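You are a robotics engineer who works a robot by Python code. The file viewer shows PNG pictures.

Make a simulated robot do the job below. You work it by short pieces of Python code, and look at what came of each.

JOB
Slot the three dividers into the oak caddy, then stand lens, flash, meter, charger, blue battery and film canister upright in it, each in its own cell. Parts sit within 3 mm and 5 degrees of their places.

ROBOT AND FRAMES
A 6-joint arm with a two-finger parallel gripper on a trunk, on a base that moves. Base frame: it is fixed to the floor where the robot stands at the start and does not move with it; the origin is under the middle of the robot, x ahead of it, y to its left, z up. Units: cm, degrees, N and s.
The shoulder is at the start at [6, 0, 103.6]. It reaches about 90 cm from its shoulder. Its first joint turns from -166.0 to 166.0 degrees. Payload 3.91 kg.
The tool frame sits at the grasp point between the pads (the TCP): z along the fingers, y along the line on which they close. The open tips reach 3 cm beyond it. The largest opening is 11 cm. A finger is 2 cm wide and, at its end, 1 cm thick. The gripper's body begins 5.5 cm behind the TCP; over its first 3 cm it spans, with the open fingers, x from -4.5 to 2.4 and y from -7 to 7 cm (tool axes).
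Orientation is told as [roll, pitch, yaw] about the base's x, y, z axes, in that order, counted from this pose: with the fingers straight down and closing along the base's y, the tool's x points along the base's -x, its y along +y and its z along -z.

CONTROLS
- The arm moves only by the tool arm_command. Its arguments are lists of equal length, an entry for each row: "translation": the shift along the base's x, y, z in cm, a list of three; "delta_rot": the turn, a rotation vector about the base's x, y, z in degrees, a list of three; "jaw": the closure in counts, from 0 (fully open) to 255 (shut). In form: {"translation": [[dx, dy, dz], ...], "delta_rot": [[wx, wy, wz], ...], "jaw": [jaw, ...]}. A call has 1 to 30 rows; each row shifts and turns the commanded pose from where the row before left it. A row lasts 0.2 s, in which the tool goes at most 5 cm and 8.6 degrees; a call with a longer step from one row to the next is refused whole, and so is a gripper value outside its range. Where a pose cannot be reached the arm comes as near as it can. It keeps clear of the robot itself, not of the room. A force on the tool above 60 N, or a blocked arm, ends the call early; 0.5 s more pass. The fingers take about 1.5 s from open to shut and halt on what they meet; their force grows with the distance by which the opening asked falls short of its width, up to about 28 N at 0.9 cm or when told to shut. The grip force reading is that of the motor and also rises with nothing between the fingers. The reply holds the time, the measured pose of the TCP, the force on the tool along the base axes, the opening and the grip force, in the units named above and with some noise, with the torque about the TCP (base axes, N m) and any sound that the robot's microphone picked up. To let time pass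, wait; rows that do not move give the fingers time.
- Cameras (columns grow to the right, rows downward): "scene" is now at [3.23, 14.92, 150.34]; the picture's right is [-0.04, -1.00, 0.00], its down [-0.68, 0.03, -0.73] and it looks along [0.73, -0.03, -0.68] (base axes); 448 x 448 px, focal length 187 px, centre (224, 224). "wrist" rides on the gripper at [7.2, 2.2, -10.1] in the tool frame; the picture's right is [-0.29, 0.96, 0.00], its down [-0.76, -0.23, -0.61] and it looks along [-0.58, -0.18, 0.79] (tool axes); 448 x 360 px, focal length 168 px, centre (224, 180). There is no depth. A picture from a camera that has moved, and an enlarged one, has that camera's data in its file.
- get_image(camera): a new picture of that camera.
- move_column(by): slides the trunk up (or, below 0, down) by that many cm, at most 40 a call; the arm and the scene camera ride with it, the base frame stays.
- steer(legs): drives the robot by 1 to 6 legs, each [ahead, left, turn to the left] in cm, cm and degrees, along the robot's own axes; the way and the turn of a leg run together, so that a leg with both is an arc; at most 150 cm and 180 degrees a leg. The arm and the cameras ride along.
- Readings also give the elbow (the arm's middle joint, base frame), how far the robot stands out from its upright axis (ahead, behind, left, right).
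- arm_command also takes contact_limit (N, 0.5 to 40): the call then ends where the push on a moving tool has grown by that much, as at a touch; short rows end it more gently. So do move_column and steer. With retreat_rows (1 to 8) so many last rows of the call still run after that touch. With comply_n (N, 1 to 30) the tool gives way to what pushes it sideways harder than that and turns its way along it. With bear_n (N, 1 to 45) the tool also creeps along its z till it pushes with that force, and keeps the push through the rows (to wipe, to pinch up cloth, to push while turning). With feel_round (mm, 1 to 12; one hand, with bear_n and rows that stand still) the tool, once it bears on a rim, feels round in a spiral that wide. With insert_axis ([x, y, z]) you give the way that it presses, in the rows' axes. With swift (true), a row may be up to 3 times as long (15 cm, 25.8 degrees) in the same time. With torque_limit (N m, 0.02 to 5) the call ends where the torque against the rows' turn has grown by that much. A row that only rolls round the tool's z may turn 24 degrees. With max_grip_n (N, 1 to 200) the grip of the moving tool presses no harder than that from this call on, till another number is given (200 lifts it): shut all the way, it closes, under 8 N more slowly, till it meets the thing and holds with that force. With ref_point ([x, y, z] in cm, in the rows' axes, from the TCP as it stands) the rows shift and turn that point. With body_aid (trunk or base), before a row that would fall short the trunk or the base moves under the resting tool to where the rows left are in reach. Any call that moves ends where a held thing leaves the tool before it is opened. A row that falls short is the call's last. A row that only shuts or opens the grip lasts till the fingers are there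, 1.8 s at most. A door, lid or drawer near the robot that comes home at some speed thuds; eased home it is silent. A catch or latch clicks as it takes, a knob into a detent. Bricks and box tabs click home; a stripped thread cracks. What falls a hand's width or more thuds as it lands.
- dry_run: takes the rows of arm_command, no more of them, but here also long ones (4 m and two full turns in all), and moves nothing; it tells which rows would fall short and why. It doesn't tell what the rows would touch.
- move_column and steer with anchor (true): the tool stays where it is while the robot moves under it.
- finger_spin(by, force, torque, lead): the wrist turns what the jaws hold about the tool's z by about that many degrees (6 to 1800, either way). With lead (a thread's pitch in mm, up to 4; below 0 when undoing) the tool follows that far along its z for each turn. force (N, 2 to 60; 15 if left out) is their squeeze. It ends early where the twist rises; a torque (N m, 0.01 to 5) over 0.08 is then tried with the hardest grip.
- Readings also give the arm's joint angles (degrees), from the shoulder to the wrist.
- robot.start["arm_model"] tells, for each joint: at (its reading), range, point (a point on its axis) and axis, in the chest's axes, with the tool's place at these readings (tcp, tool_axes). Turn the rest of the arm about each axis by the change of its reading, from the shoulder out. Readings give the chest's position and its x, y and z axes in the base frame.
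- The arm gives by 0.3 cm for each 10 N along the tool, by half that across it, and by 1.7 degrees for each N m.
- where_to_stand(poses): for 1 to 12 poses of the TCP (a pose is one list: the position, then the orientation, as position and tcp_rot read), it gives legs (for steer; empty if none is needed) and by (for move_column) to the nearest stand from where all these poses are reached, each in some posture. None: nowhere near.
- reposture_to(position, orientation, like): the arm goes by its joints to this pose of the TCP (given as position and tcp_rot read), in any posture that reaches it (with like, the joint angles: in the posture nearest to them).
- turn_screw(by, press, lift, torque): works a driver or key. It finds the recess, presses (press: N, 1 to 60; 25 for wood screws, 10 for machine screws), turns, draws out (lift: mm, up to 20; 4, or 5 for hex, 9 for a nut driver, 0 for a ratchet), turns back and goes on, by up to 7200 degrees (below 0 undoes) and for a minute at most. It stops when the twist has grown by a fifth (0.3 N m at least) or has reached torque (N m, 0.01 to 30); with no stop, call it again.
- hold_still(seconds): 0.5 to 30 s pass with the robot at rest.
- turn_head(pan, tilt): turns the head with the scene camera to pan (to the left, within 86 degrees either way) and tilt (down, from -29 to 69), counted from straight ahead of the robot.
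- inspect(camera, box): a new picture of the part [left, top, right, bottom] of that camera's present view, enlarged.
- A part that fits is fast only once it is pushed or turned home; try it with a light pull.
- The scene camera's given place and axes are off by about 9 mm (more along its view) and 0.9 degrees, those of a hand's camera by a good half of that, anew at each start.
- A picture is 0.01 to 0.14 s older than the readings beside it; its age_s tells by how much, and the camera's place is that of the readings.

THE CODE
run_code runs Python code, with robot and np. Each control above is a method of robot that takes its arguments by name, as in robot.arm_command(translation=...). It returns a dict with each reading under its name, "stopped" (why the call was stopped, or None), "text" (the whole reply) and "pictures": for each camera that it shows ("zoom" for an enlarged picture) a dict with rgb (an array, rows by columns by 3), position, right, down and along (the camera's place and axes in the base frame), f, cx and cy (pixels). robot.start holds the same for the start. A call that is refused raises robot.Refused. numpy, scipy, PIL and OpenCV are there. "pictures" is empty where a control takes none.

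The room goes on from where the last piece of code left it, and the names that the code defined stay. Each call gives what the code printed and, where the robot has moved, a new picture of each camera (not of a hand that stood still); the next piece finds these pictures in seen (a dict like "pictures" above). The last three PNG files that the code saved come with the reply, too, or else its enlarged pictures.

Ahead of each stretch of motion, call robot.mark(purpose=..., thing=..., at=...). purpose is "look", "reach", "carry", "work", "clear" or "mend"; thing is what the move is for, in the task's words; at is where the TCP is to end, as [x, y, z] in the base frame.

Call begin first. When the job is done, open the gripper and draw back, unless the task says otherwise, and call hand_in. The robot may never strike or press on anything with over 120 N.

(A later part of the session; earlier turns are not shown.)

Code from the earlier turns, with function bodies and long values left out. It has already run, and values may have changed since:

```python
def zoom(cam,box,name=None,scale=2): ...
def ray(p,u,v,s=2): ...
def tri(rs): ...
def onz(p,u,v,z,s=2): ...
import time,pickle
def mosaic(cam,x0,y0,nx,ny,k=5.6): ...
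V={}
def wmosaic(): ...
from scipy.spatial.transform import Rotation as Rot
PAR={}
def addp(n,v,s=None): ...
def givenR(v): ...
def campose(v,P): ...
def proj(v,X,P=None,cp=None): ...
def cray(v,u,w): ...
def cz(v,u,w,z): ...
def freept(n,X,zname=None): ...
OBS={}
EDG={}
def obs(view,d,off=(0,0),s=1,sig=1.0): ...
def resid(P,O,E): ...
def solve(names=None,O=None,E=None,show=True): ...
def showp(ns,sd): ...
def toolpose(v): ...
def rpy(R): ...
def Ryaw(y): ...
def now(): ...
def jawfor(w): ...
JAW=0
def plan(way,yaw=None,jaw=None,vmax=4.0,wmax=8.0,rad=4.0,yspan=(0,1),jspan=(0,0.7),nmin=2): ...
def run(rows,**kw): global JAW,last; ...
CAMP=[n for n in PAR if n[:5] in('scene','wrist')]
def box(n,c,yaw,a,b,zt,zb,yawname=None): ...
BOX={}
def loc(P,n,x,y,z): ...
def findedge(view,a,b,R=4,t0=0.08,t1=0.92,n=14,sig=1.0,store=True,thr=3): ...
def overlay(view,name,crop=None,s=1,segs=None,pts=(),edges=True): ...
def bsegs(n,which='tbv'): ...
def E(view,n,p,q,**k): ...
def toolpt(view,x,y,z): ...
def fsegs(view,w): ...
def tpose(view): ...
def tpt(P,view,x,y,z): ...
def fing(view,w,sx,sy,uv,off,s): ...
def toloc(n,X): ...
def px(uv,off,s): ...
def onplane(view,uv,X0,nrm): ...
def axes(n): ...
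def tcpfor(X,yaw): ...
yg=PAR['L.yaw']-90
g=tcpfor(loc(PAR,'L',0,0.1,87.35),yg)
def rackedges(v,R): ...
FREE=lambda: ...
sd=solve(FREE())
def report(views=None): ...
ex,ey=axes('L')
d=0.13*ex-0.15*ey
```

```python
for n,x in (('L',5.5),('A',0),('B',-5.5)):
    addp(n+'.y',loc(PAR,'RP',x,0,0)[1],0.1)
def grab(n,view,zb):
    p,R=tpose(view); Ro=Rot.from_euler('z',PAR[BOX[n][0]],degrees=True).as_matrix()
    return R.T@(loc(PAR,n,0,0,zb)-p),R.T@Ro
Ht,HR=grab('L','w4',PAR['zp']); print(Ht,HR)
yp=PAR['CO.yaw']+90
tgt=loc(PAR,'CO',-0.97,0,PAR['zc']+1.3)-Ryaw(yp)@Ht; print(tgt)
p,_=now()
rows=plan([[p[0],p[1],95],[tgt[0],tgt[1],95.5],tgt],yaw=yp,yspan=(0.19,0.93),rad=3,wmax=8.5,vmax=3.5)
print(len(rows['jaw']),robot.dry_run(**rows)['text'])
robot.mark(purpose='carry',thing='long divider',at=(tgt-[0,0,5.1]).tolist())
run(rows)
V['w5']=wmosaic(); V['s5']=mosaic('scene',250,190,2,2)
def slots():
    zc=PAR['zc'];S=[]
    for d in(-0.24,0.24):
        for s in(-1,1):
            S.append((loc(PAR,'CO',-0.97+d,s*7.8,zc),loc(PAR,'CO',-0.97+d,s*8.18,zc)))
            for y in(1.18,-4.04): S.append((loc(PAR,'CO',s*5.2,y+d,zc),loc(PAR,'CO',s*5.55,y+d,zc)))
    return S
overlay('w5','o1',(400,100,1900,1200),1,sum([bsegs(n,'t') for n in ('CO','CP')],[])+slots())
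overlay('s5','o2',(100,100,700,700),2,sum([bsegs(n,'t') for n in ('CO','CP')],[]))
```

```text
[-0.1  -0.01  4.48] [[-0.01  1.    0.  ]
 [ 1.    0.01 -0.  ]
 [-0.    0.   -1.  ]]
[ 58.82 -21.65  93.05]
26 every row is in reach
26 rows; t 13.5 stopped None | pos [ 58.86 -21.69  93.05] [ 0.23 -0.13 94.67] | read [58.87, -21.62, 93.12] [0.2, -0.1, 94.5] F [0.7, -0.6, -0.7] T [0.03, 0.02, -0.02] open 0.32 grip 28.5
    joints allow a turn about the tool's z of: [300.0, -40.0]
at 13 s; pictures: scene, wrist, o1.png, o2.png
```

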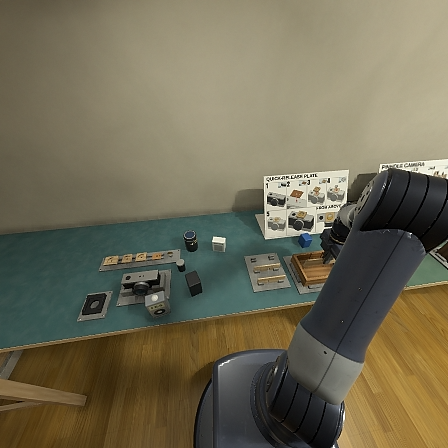

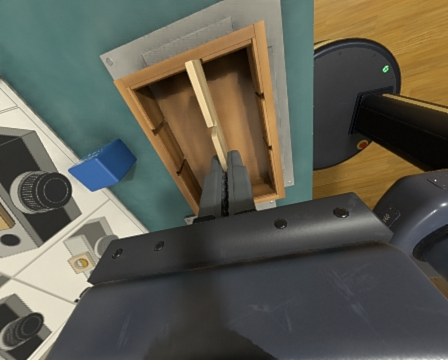

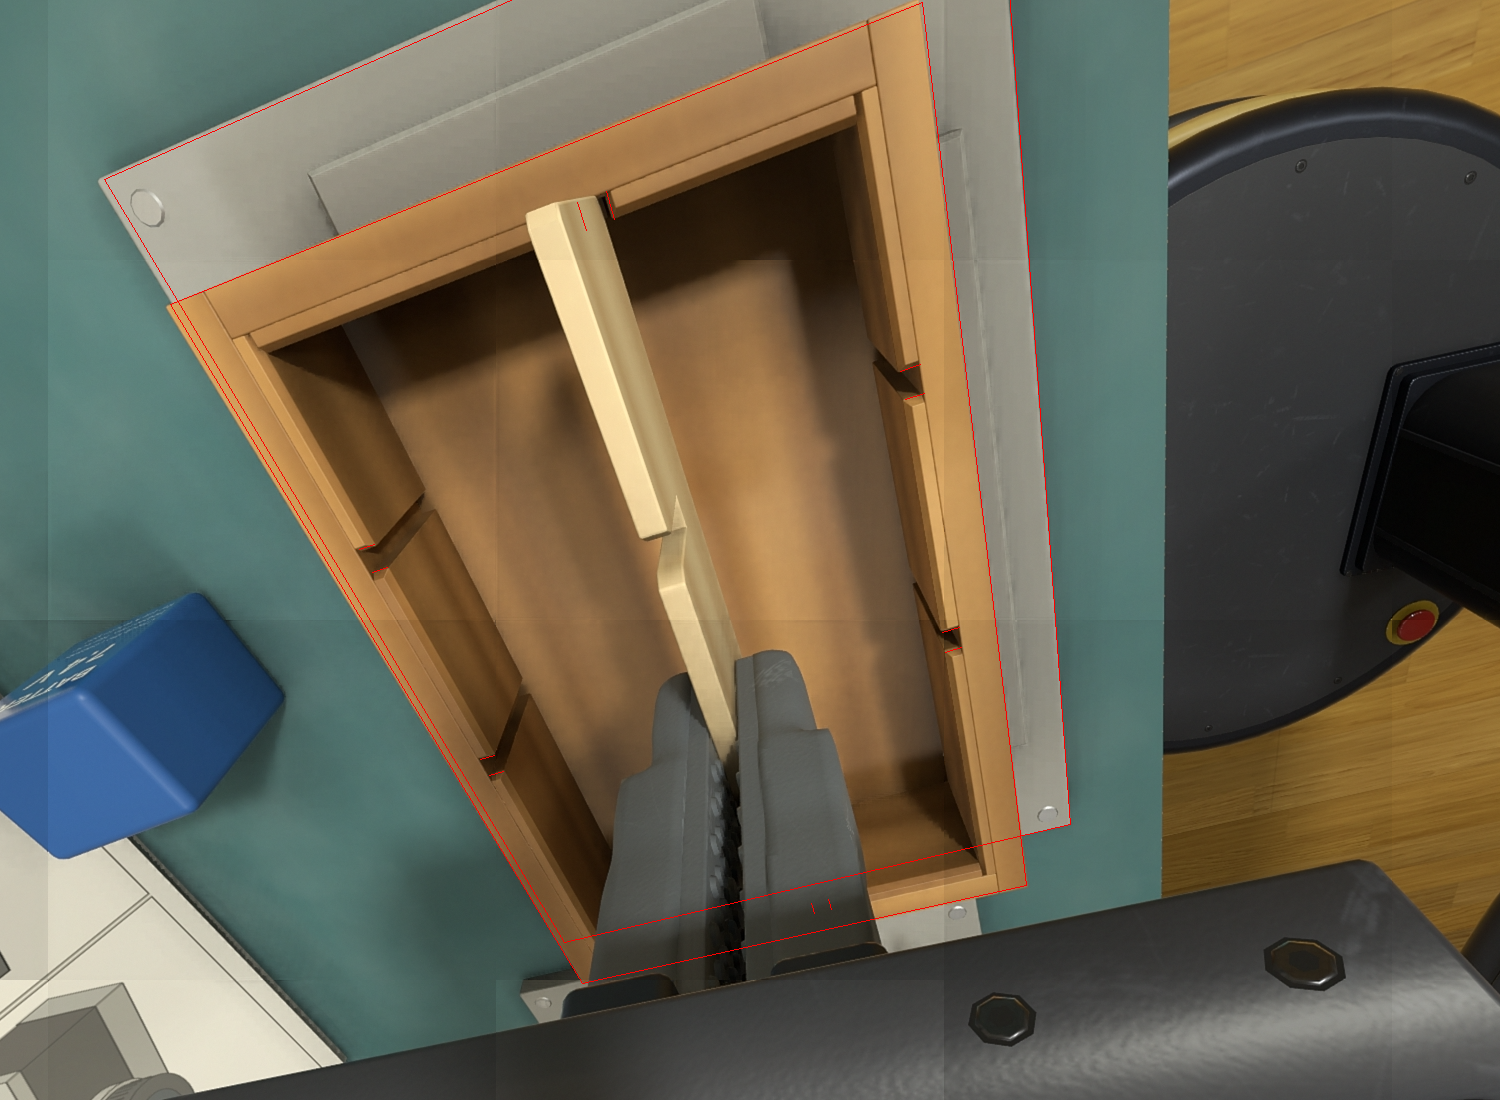

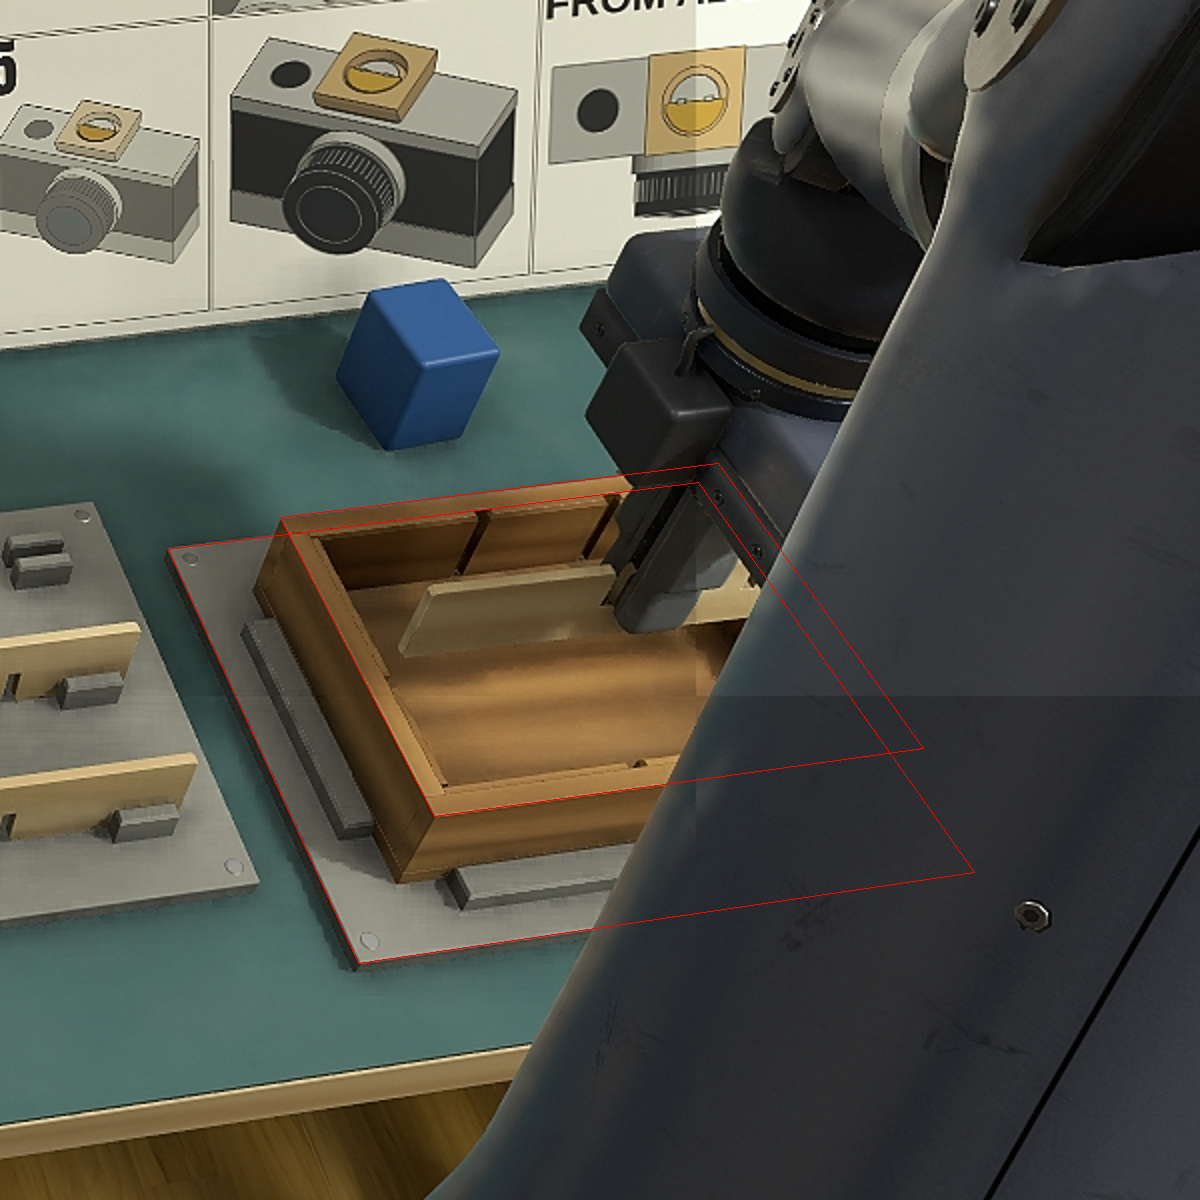

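```python
v='w5'
E(v,'CO','nlt','nrt',sig=1.5,R=5);E(v,'CO','nrt','frt',sig=1.5,R=5);E(v,'CO','flt','frt',sig=1.5,R=5);E(v,'CO','nlt','flt',t0=0.03,t1=0.3,sig=1.5,R=4)
E(v,'CP','nlt','nrt',sig=1.5,R=4);E(v,'CP','nrt','frt',sig=1.5,R=4)
obs(v,dict(snl=(1048,814),rnr=(957,912),cnl=(1027,886),cfr=(166,306),cnr=(922,1)),(400,100))
rackedges('w4',4)
for k in [k for k in EDG if k[0]=='w4' and k[1][0]=='L']: del EDG[k]
obs('w4',dict(rfl=(761,148)),(400,200))
sd=solve(FREE()); showp(CAMP+['zs','zc','zp','zd','fw','fz','fg','ox','oy','oz'],sd)
for b in ('RP','CO','L','A','B'): showp([n for n in PAR if n.startswith(b+'.')],sd)
report()
for n,x in (('L',5.5),('A',0),('B',-5.5)): addp(n+'.y',loc(PAR,'RP',x,0,0)[1],0.1)
Ht,HR=grab('L','w4',PAR['zp'])
def heldpt(view,x,y,z):
    p,R=tpose(view); return p+R@(Ht+HR@np.array([x,y,z]))
def heldsegs(view,a,b,h):
    S=[]
    for z in(0,h):
        q=[heldpt(view,sx*a/2,sy*b/2,z) for sx,sy in((1,1),(1,-1),(-1,-1),(-1,1),(1,1))]; S+=list(zip(q[:-1],q[1:]))
    return S+[(heldpt(view,sx*a/2,sy*b/2,0),heldpt(view,sx*a/2,sy*b/2,h)) for sx in(1,-1) for sy in(1,-1)]
for y in(8.1,-8.1): print(toloc('CO',heldpt('w5',0,y,0)))
overlay('w5','o1',(880,260,1200,760),3,heldsegs('w5',0.4,16.2,3.8)+slots())
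overlay('s5','o2',(260,350,500,470),6,heldsegs('w5',0.4,16.2,3.8)+slots())
```

```text
rms 0.404
scene_tx=0.353±0.108, scene_rx=-0.126±0.079, scene_ty=-0.452±0.141, scene_ry=0.276±0.070, scene_tz=-0.629±0.088, scene_rz=0.762±0.050, wrist_tx=-0.453±0.019, wrist_rx=0.630±0.029, wrist_ty=-0.136±0.050, wrist_ry=0.364±0.030, wrist_tz=-0.600±0.067, wrist_rz=0.171±0.038, zs=82.702±0.085, zc=87.301±0.082, zp=82.677±0.082, zd=86.477±0.082, fw=0.989±0.014, fz=3.006±0.049, fg=0.115±0.018, ox=0.015±0.030, oy=0.000±0.015, oz=0.004±0.040
RP.x=60.948±0.011, RP.y=-0.233±0.011, RP.a=17.048±0.018, RP.b=15.031±0.017, RP.yaw=5.118±0.055
CO.x=59.795±0.011, CO.y=-21.476±0.009, CO.a=12.612±0.014, CO.b=17.800±0.018, CO.yaw=5.056±0.056
L.x=66.415±0.014, L.y=0.266±0.100, L.a=0.390±0.008, L.b=16.200±0.300, L.yaw=5.031±0.068
A.x=60.906±0.015, A.y=-0.219±0.100, A.a=0.395±0.007, A.b=10.950±0.300, A.yaw=5.153±0.111
B.x=55.441±0.018, B.y=-0.703±0.100, B.a=0.397±0.008, B.b=10.950±0.300, B.yaw=5.148±0.099
s0 rms 0.33 [(('cnl',), [2.4, 1.6])]
s1 rms 0.3 [(('cnr',), [2.1, 0.7])]
w1 rms 0.36 [(('cfl',), [2.2, 0.4]), (('Fw1-11',), [-0.5, -2.2])]
wc0 rms 1.23 [(('cnr',), [-2.1, 1.0])]
w2 rms 0.33 []
w3 rms 0.6 [(('RP:flt', 'RP:frt'), -1.3)]
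w5 rms 0.53 [(('cnr',), [-1.8, -1.3])]
w4 rms 0.71 [(('rfl',), [2.5, -0.0]), (('RP:flt', 'RP:frt'), 1.5)]
[-1.06 -8.12 88.53]
[-0.86  8.08 88.64]
at 13 s; pictures: o1.png, o2.png
```

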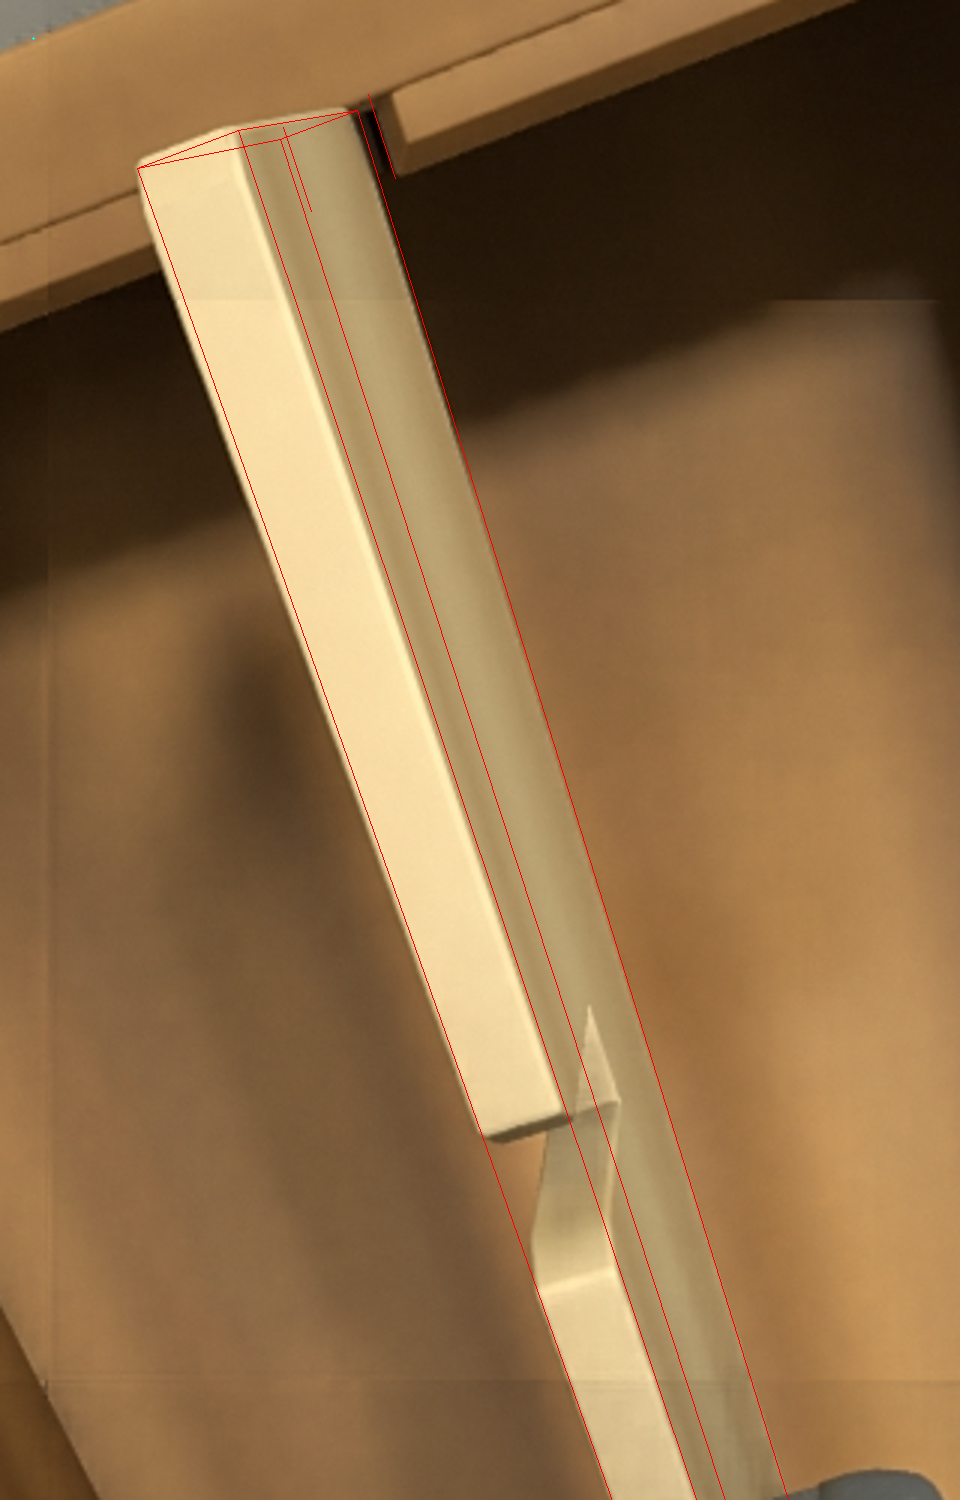

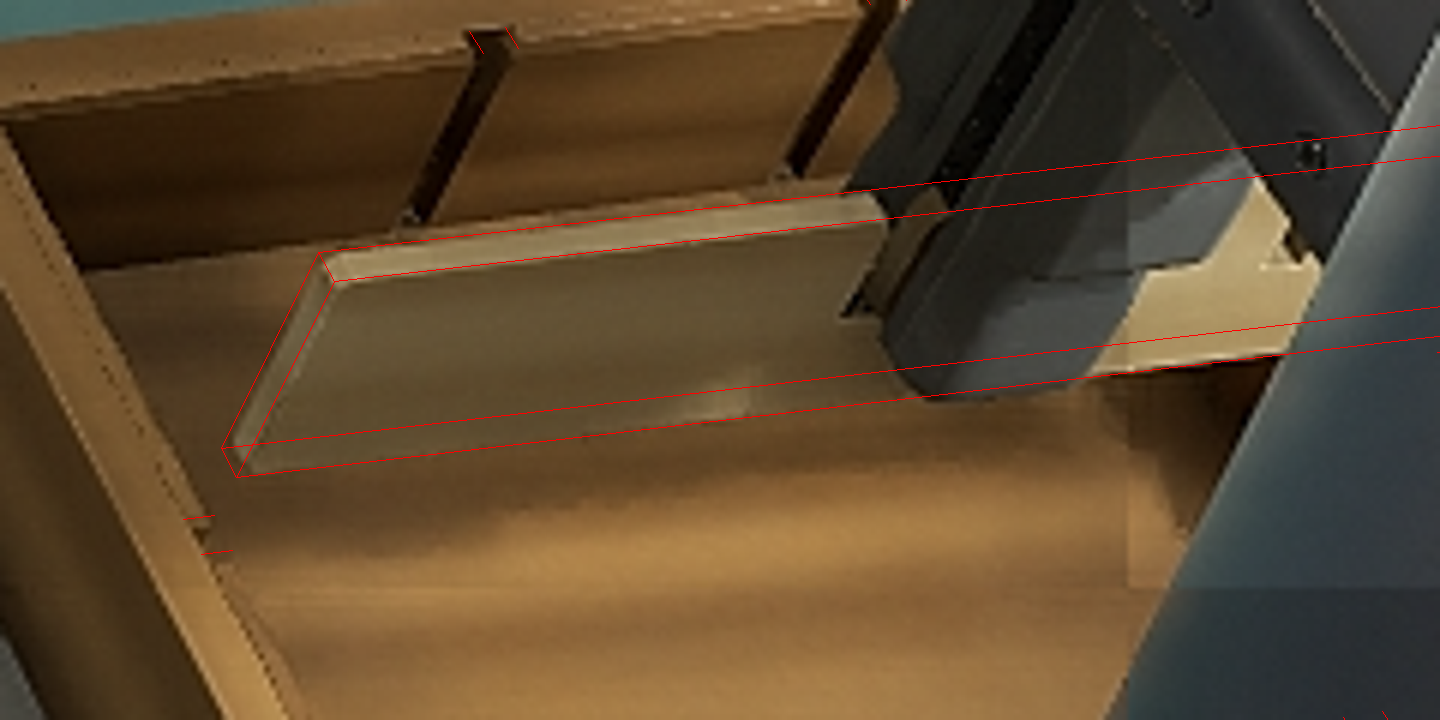

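```python
def square(HR):
    # the held plate lies flat on the pads: its normal is the tool's y
    n=np.array([0,np.sign(HR[1,0]),0.]); z=HR[:,2]-n*(HR[:,2]@n); z/=np.linalg.norm(z)
    return np.array([n,np.cross(z,n),z]).T
HR=square(HR); Ht=np.array([Ht[0]+0.03,0.0,Ht[2]]); print(Ht)
def want(X,yawobj):
    Ro=Rot.from_euler('z',yawobj,degrees=True).as_matrix(); R=Ro@HR.T
    return np.array(X)-R@Ht,R
def fine(pt,Rt,zsteps,jaw=None):
    """first row takes up the side and angle error; the height is shared out by zsteps"""
    p,R=now(); d=pt-p; w=Rot.from_matrix(Rt@R.T).as_rotvec(degrees=True); zs=np.array(zsteps,float); zs=zs/zs.sum()*d[2]
    print('  corr',d,w)
    n=len(zs)
    return dict(translation=[[d[0]*(i==0),d[1]*(i==0),zs[i]] for i in range(n)],delta_rot=[(w*(i==0)).tolist() for i in range(n)],jaw=[JAW if jaw is None else jaw]*n)
def ends(b):
    p,R=now(); print('  ends',[toloc('CO',p+R@(Ht+HR@np.array([0,y,0]))) for y in(b/2,-b/2)])
run(fine(*want(loc(PAR,'CO',-0.98,0,PAR['zc']+0.3),PAR['CO.yaw']+180),[1,1]),contact_limit=4)
ends(16.2)
V['w6']=wmosaic(); V['s6']=mosaic('scene',250,190,2,2)
overlay('w6','o1',(880,260,1200,500),3,heldsegs('w6',0.4,16.2,3.8)+slots())
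overlay('s6','o2',(260,350,500,470),6,heldsegs('w6',0.4,16.2,3.8)+slots())
```

```text
[-0.08  0.    4.46]
  corr [-0.04  0.08 -0.98] [-0.39 -0.26  0.39]
2 rows; t 14.8 stopped None | pos [ 58.92 -21.6   92.14] [-0.2   0.39 95.13] | read [58.79, -21.41, 92.04] [-0.3, 0.5, 95.1] F [-0.1, -0.4, 0.0] T [0.0, -0.02, 0.02] open 0.32 grip 27.4
    joints allow a turn about the tool's z of: [300.0, -40.0]
  ends [array([-0.86, -8.1 , 87.69]), array([-0.88,  8.1 , 87.66])]
at 15 s; pictures: scene, wrist, o1.png, o2.png
```

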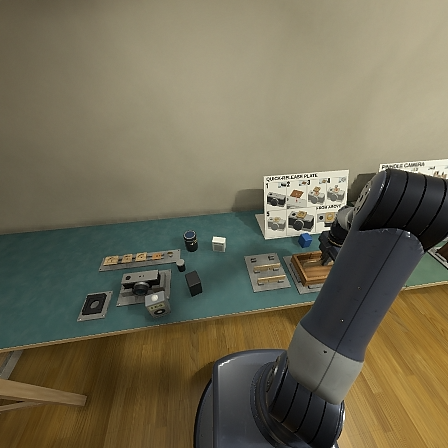

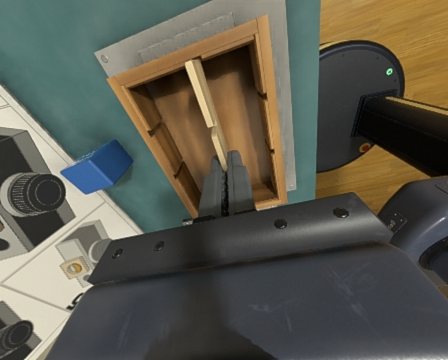

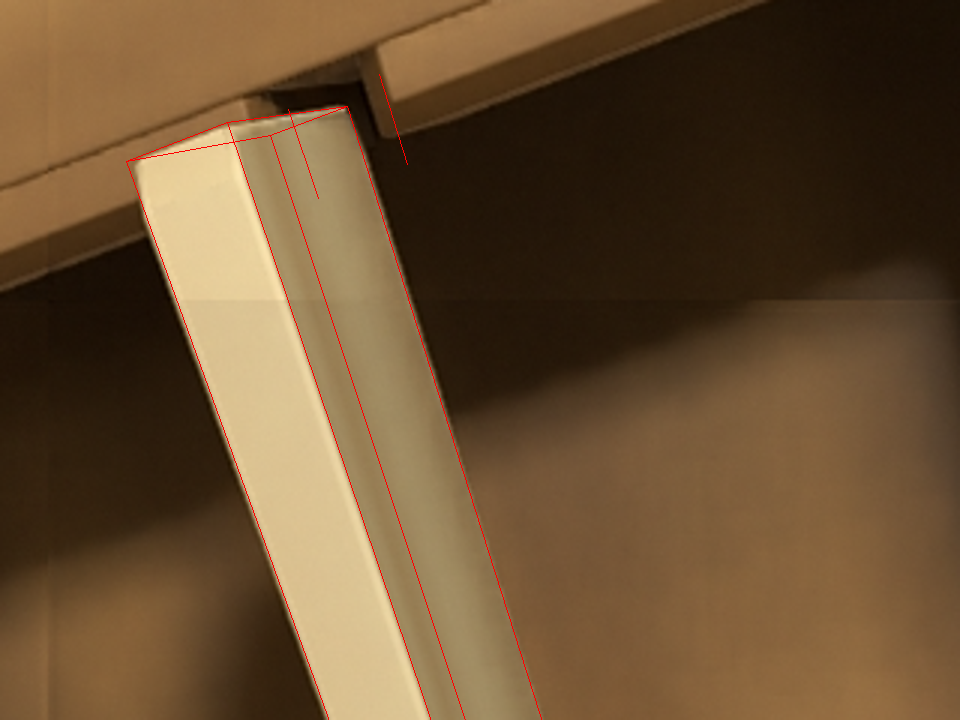

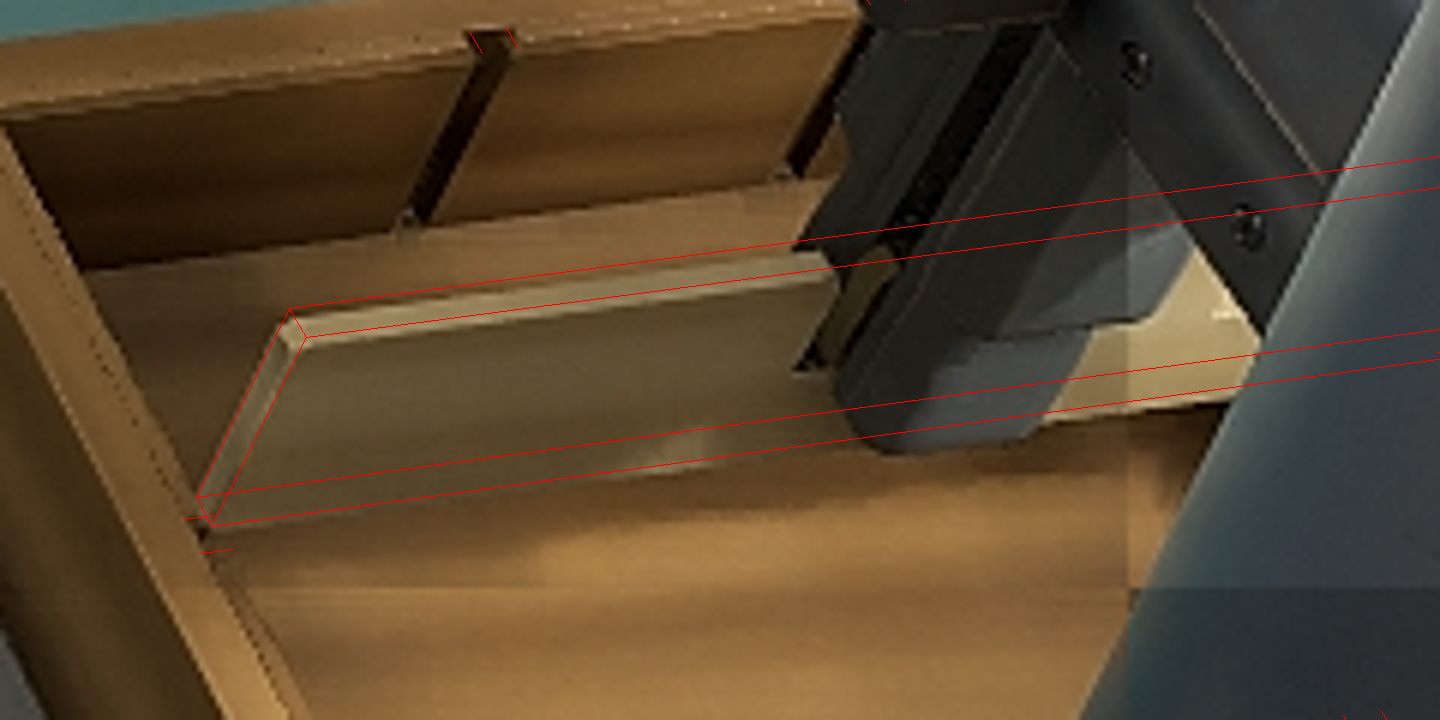

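```python
for k in V: V[k]['name']=k
def vcorr(v,P):
    n=v.get('name')
    if n is None or n+'_dx' not in P: return None
    p,_=tpose(n); c=p+[0,0,10]
    return c,np.array([P[n+'_d'+a] for a in 'xyz']),Rot.from_rotvec(np.radians([P[n+'_w'+a] for a in 'xyz'])).as_matrix()
def campose(v,P):
    c=v['cam'];R=givenR(v)
    o,R=np.array(v['position'])+R@np.array([P[c+'_tx'],P[c+'_ty'],P[c+'_tz']]), R@Rot.from_rotvec(np.radians([P[c+'_rx'],P[c+'_ry'],P[c+'_rz']])).as_matrix()
    k=vcorr(v,P)
    return (o,R) if k is None else (k[0]+k[1]+k[2]@(o-k[0]),k[2]@R)
def truepose(view,P=None):
    p,R=tpose(view); k=vcorr(V[view],P or PAR)
    return (p,R) if k is None else (k[0]+k[1]+k[2]@(p-k[0]),k[2]@R)
def tpt(P,view,x,y,z):
    p,R=truepose(view,P); return p+R@np.array([x+P['ox'],y+P['oy'],z+P['oz']])
def heldpt(view,x,y,z):
    p,R=truepose(view); return p+R@(Ht+HR@np.array([x,y,z]))
def loosen(n,st=0.06,sr=0.2):
    V[n]['name']=n; L=[]
    for a in 'xyz': addp(n+'_d'+a,0,st); L.append(n+'_d'+a)
    for a in 'xyz': addp(n+'_w'+a,0,sr); L.append(n+'_w'+a)
    return L
def caddyedges(v,R):
    E(v,'CO','nlt','nrt',sig=1.5,R=R);E(v,'CO','nrt','frt',sig=1.5,R=R);E(v,'CO','flt','frt',sig=1.5,R=R);E(v,'CO','nlt','flt',t0=0.03,t1=0.3,sig=1.5,R=R)
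    E(v,'CP','nlt','nrt',sig=1.5,R=R);E(v,'CP','nrt','frt',sig=1.5,R=R)
L6=loosen('w6'); caddyedges('w6',14); solve(L6); caddyedges('w6',4)
VP={k:loosen(k) for k in('w1','w2','w3','w4','w5','wc0')}; VP['w6']=L6
t=time.time(); sd=solve(FREE()); print(time.time()-t)
showp(CAMP+['zs','zc','zp','zd','fw','fz','fg','ox','oy','oz'],sd)
for b in ('RP','CO','L','A','B'): showp([n for n in PAR if n.startswith(b+'.')],sd)
for k in VP: print(k,np.array([PAR[n] for n in VP[k]]),truepose(k)[0],rpy(truepose(k)[1]))
report()
overlay('w6','o1',(880,260,1200,500),3,heldsegs('w6',0.4,16.2,3.8)+slots())
overlay('s6','o2',(260,350,500,470),6,heldsegs('w6',0.4,16.2,3.8)+slots())
for y in(8.1,-8.1): print(toloc('CO',heldpt('w6',0,y,0)))
```

```text
rms 0.55
rms 0.269
2.553849458694458
scene_tx=0.462±0.131, scene_rx=-0.033±0.085, scene_ty=-0.302±0.157, scene_ry=0.241±0.077, scene_tz=-0.516±0.102, scene_rz=0.683±0.066, wrist_tx=-0.387±0.039, wrist_rx=0.413±0.097, wrist_ty=-0.178±0.056, wrist_ry=0.210±0.096, wrist_tz=-0.535±0.077, wrist_rz=-0.035±0.083, zs=82.733±0.093, zc=87.334±0.089, zp=82.706±0.090, zd=86.501±0.090, fw=0.989±0.013, fz=3.004±0.050, fg=0.100±0.020, ox=-0.013±0.033, oy=0.002±0.028, oz=0.002±0.040
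RP.x=60.947±0.036, RP.y=-0.292±0.035, RP.a=17.001±0.027, RP.b=14.981±0.023, RP.yaw=5.186±0.094
CO.x=59.841±0.036, CO.y=-21.482±0.033, CO.a=12.592±0.022, CO.b=17.781±0.028, CO.yaw=5.131±0.085
L.x=66.410±0.037, L.y=0.258±0.100, L.a=0.388±0.008, L.b=16.200±0.300, L.yaw=5.133±0.102
A.x=60.928±0.036, A.y=-0.233±0.100, A.a=0.393±0.007, A.b=10.950±0.300, A.yaw=5.116±0.143
B.x=55.452±0.038, B.y=-0.724±0.100, B.a=0.399±0.008, B.b=10.950±0.300, B.yaw=5.110±0.148
w1 [-0.01  0.04  0.01  0.11  0.04 -0.  ] [ 46.99 -18.82 113.24] [ 0.03  0.04 -0.15]
w2 [ 0.02 -0.   -0.04  0.04 -0.05 -0.05] [66.99  0.49 97.17] [  0.21  -0.2  -85.75]
w3 [-0.03 -0.02 -0.02  0.    0.02  0.07] [66.23  0.43 87.22] [ -0.09   0.18 -84.72]
w4 [ 0.01 -0.01  0.04 -0.03 -0.01 -0.1 ] [66.44  0.33 87.18] [ -0.17   0.25 -84.75]
w5 [ 0.06 -0.05  0.05 -0.06  0.08 -0.03] [ 58.91 -21.76  93.1 ] [ 0.31 -0.08 94.64]
wc0 [-0.01 -0.01  0.01 -0.01 -0.04 -0.04] [ 32.16 -23.56 113.24] [-0.01 -0.04 -0.04]
w6 [-0.03  0.06 -0.06  0.02  0.07 -0.08] [ 58.87 -21.54  92.08] [-0.13  0.36 95.05]
s0 rms 0.29 [(('cnl',), [2.2, 1.3])]
s1 rms 0.27 [(('cnr',), [2.2, 0.7])]
w1 rms 0.26 []
wc0 rms 0.43 []
w2 rms 0.18 []
w3 rms 0.15 []
w5 rms 0.56 [(('cnr',), [-2.1, -1.7]), (('CP:nrt', 'CP:frt'), -1.5)]
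w4 rms 0.08 []
w6 rms 0.26 []
[-0.97 -8.02 87.63]
[-0.95  8.18 87.6 ]
at 15 s; pictures: o1.png, o2.png
```

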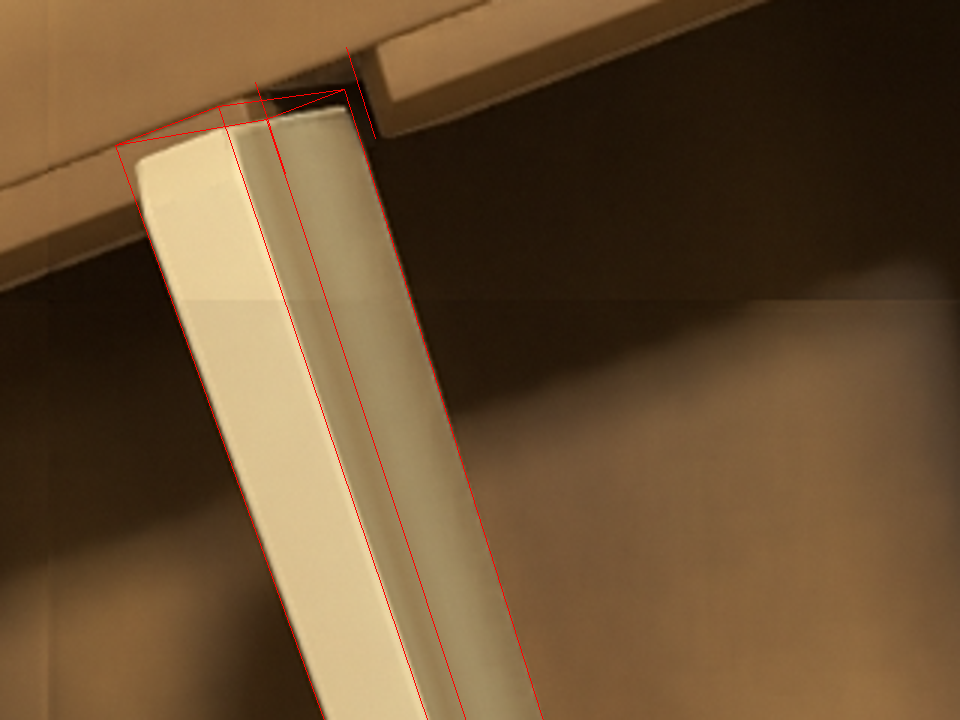

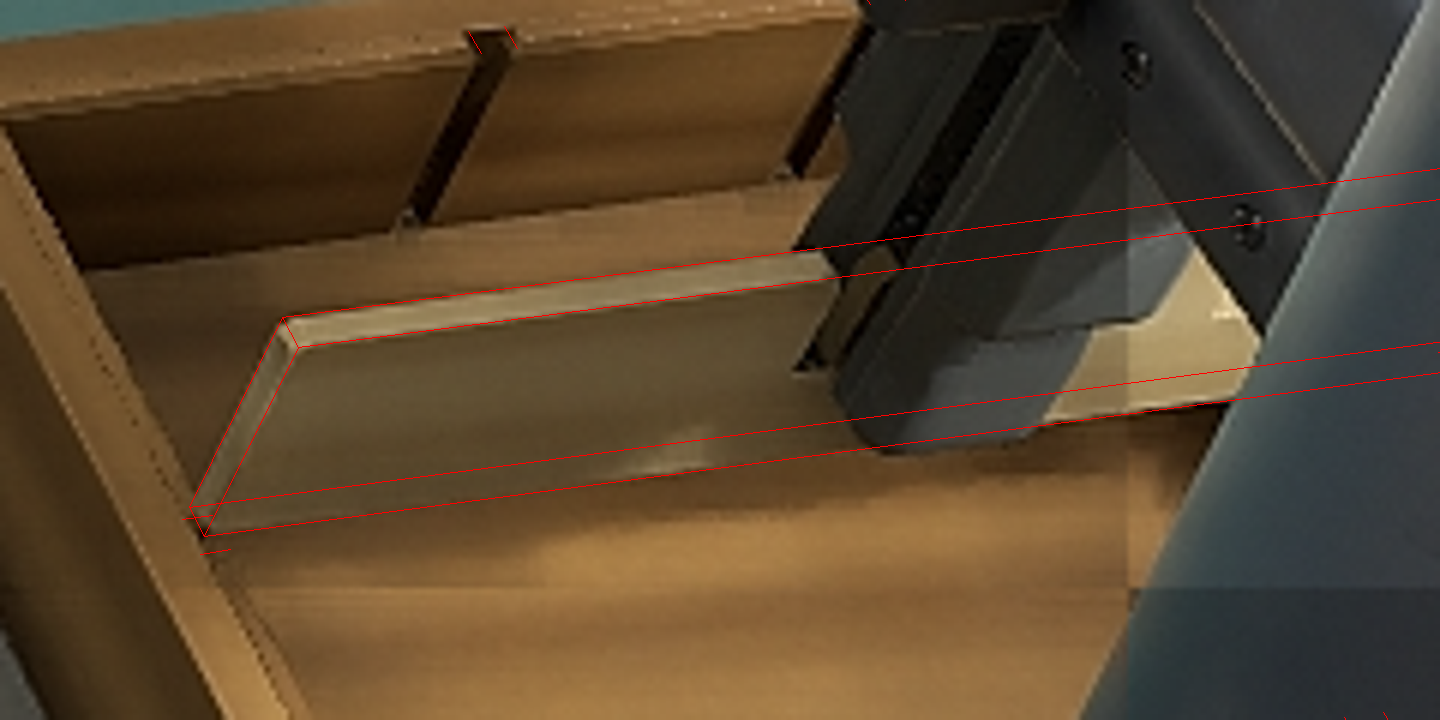

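```python
ex,ey=axes('CO'); d=-0.04*ex-0.1*ey
T=[[d[0],d[1],-0.1],[0,0,-0.25],[0,0,-0.25]]+[[0,0,-0.5]]*6+[[0,0,-0.3],[0,0,-0.2],[0,0,-0.15]]
run(dict(translation=T,delta_rot=[[0,0,0]]*len(T),jaw=[255]*len(T)),contact_limit=6)
ends(16.1)
V['w7']=wmosaic(); V['s7']=mosaic('scene',250,190,2,2)
overlay('w7','o1',(400,0,1900,1200),0.8)
overlay('s7','o2',(200,300,500,560),4)
```

```text
12 rows; t 17.4 stopped None | pos [ 58.89 -21.6   87.93] [-0.12  0.38 95.17] | read [58.87, -21.51, 87.93] [-0.3, 0.5, 95.1] F [0.9, 0.0, 1.4] T [0.04, 0.02, -0.02] open 0.32 grip 28.1
    joints allow a turn about the tool's z of: [300.0, -40.0]
  ends [array([-0.94, -8.03, 83.48]), array([-0.95,  8.07, 83.45])]
at 17 s; pictures: scene, wrist, o1.png, o2.png
```

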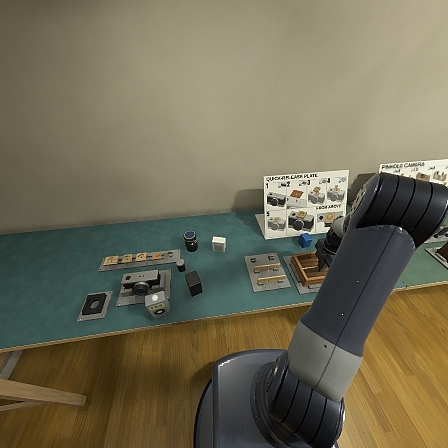

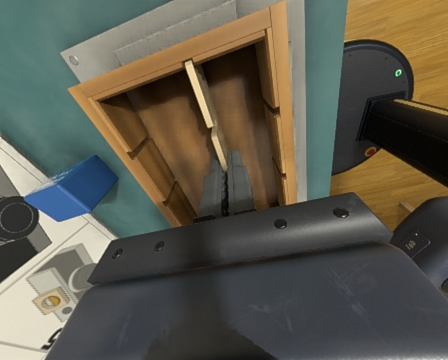

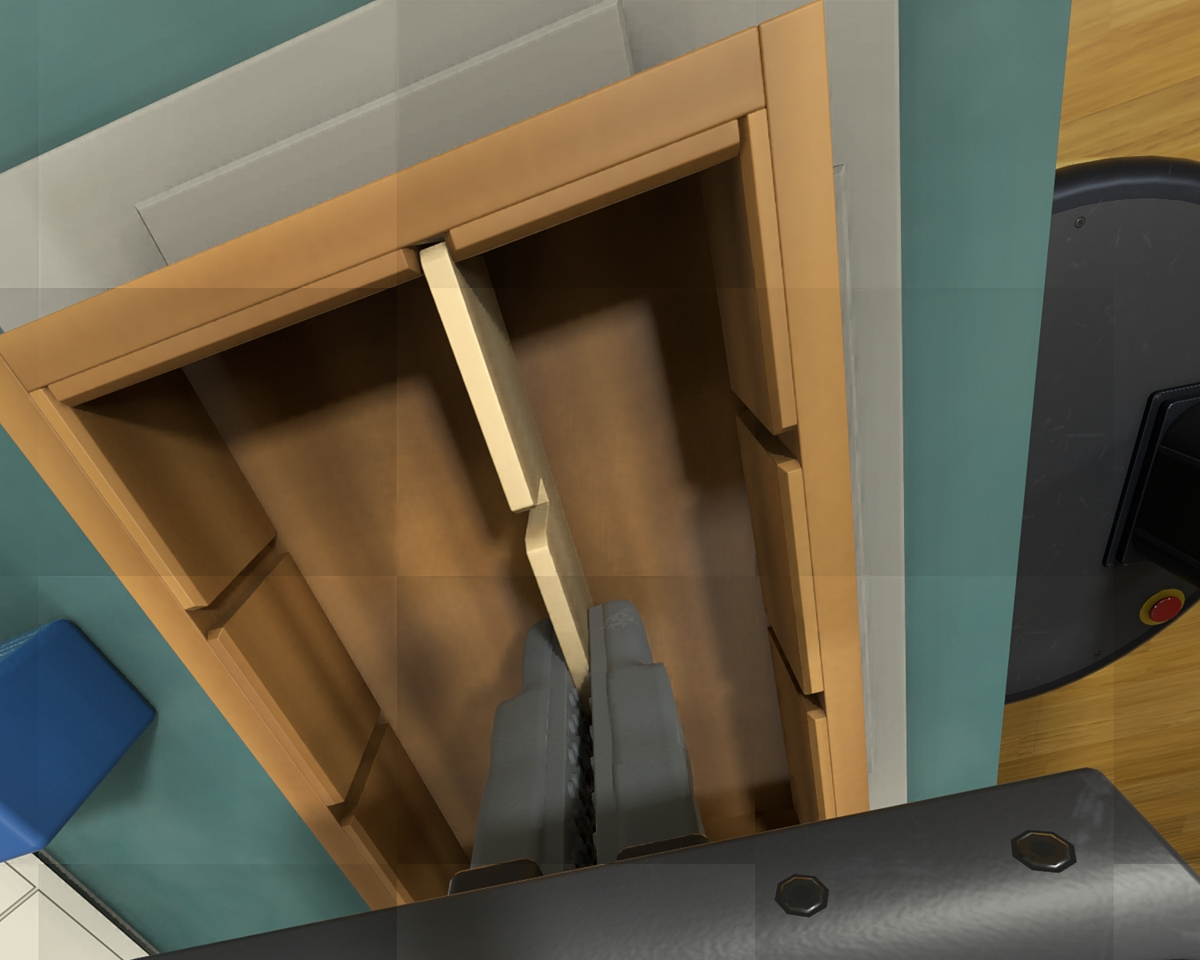

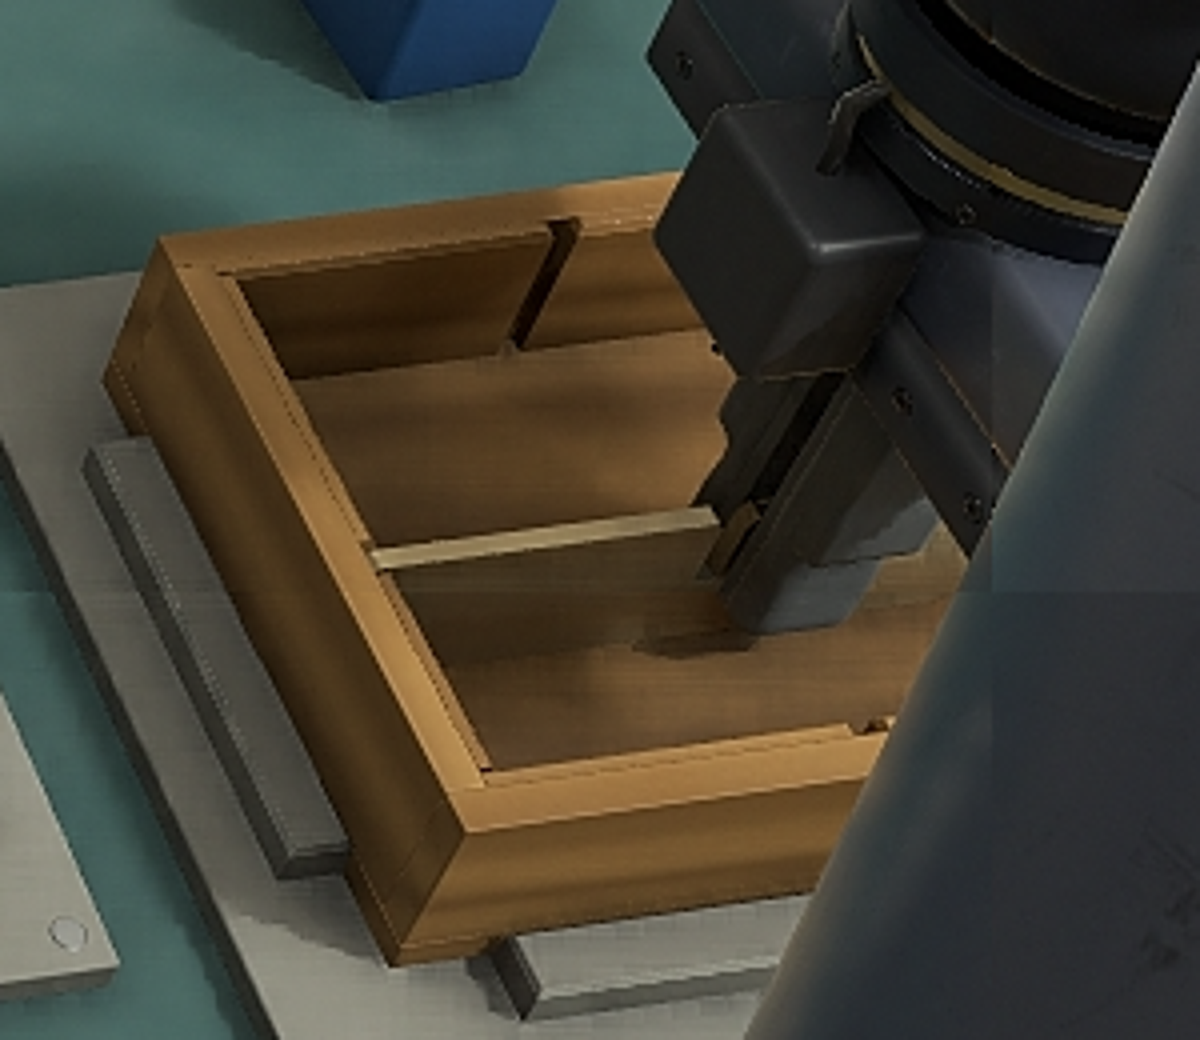

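```python
p,_=now()
robot.mark(purpose='work',thing='long divider',at=(p-[0,0,0.15]).tolist())
r=run(dict(translation=[[0,0,-0.15]],delta_rot=[[0,0,0]],jaw=[255]),contact_limit=6)
def still(jaw,n=1,**kw): return run(dict(translation=[[0,0,0]]*n,delta_rot=[[0,0,0]]*n,jaw=[jaw]*n),**kw)
if r['force'][2]>2.5 or r['stopped']:
    robot.mark(purpose='clear',thing='long divider',at=p.tolist())
    still(jawfor(2.4))
    yg=PAR['A.yaw']+90; g=tcpfor(loc(PAR,'A',0,0.7,87.25),yg)
    robot.mark(purpose='reach',thing='first short divider',at=g.tolist())
    p,_=now()
    run(plan([[p[0],p[1],94],[g[0],g[1],94],[g[0],g[1],90.3]],yaw=yg,rad=3,vmax=3.5))
    V['w8']=wmosaic()
    overlay('w8','o1',(400,100,1900,1200),1,sum([bsegs(n,'t') for n in ('A','B','RP')],[]))
    print(g)
```

```text
1 rows; t 18.5 stopped stopped in row 1: the force on the tool changed by as much as was asked; the commanded pose now lies on the row's line, as far along as the tool got | pos [ 58.8  -21.55  87.95] [-0.22  0.1  95.07] | read [58.88, -21.52, 87.91] [-0.1, 0.3, 95.1] F [0.5, 0.7, 2.0] T [0.09, 0.02, 0.0] open 0.32 grip 28.9
    joints allow a turn about the tool's z of: [300.0, -40.0]
    stopped in row 1: the force on the tool changed by as much as was asked; the commanded pose now lies on the row's line, as far along as the tool got
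1 rows; t 19.2 stopped None | pos [ 58.79 -21.58  87.92] [-0.17  0.07 95.06] | read [58.87, -21.55, 87.89] [-0.1, 0.2, 95.1] F [0.0, 0.4, -0.2] T [0.04, 0.01, -0.01] open 2.42 grip 0.1
    mean force: [0.28, 0.41, 0.47]
    joints allow a turn about the tool's z of: [300.0, -40.0]
11 rows; t 21.7 stopped None | pos [60.99  0.55 90.38] [-0.14  0.24 94.97] | read [60.78, 0.65, 90.37] [-0.1, 0.3, 95.1] F [0.5, 1.9, 0.1] T [0.0, 0.0, 0.01] open 2.42 grip 0.0
    joints allow a turn about the tool's z of: [270.0, -70.0]
[60.87  0.45 87.25]
at 22 s; pictures: scene, wrist, o1.png
```

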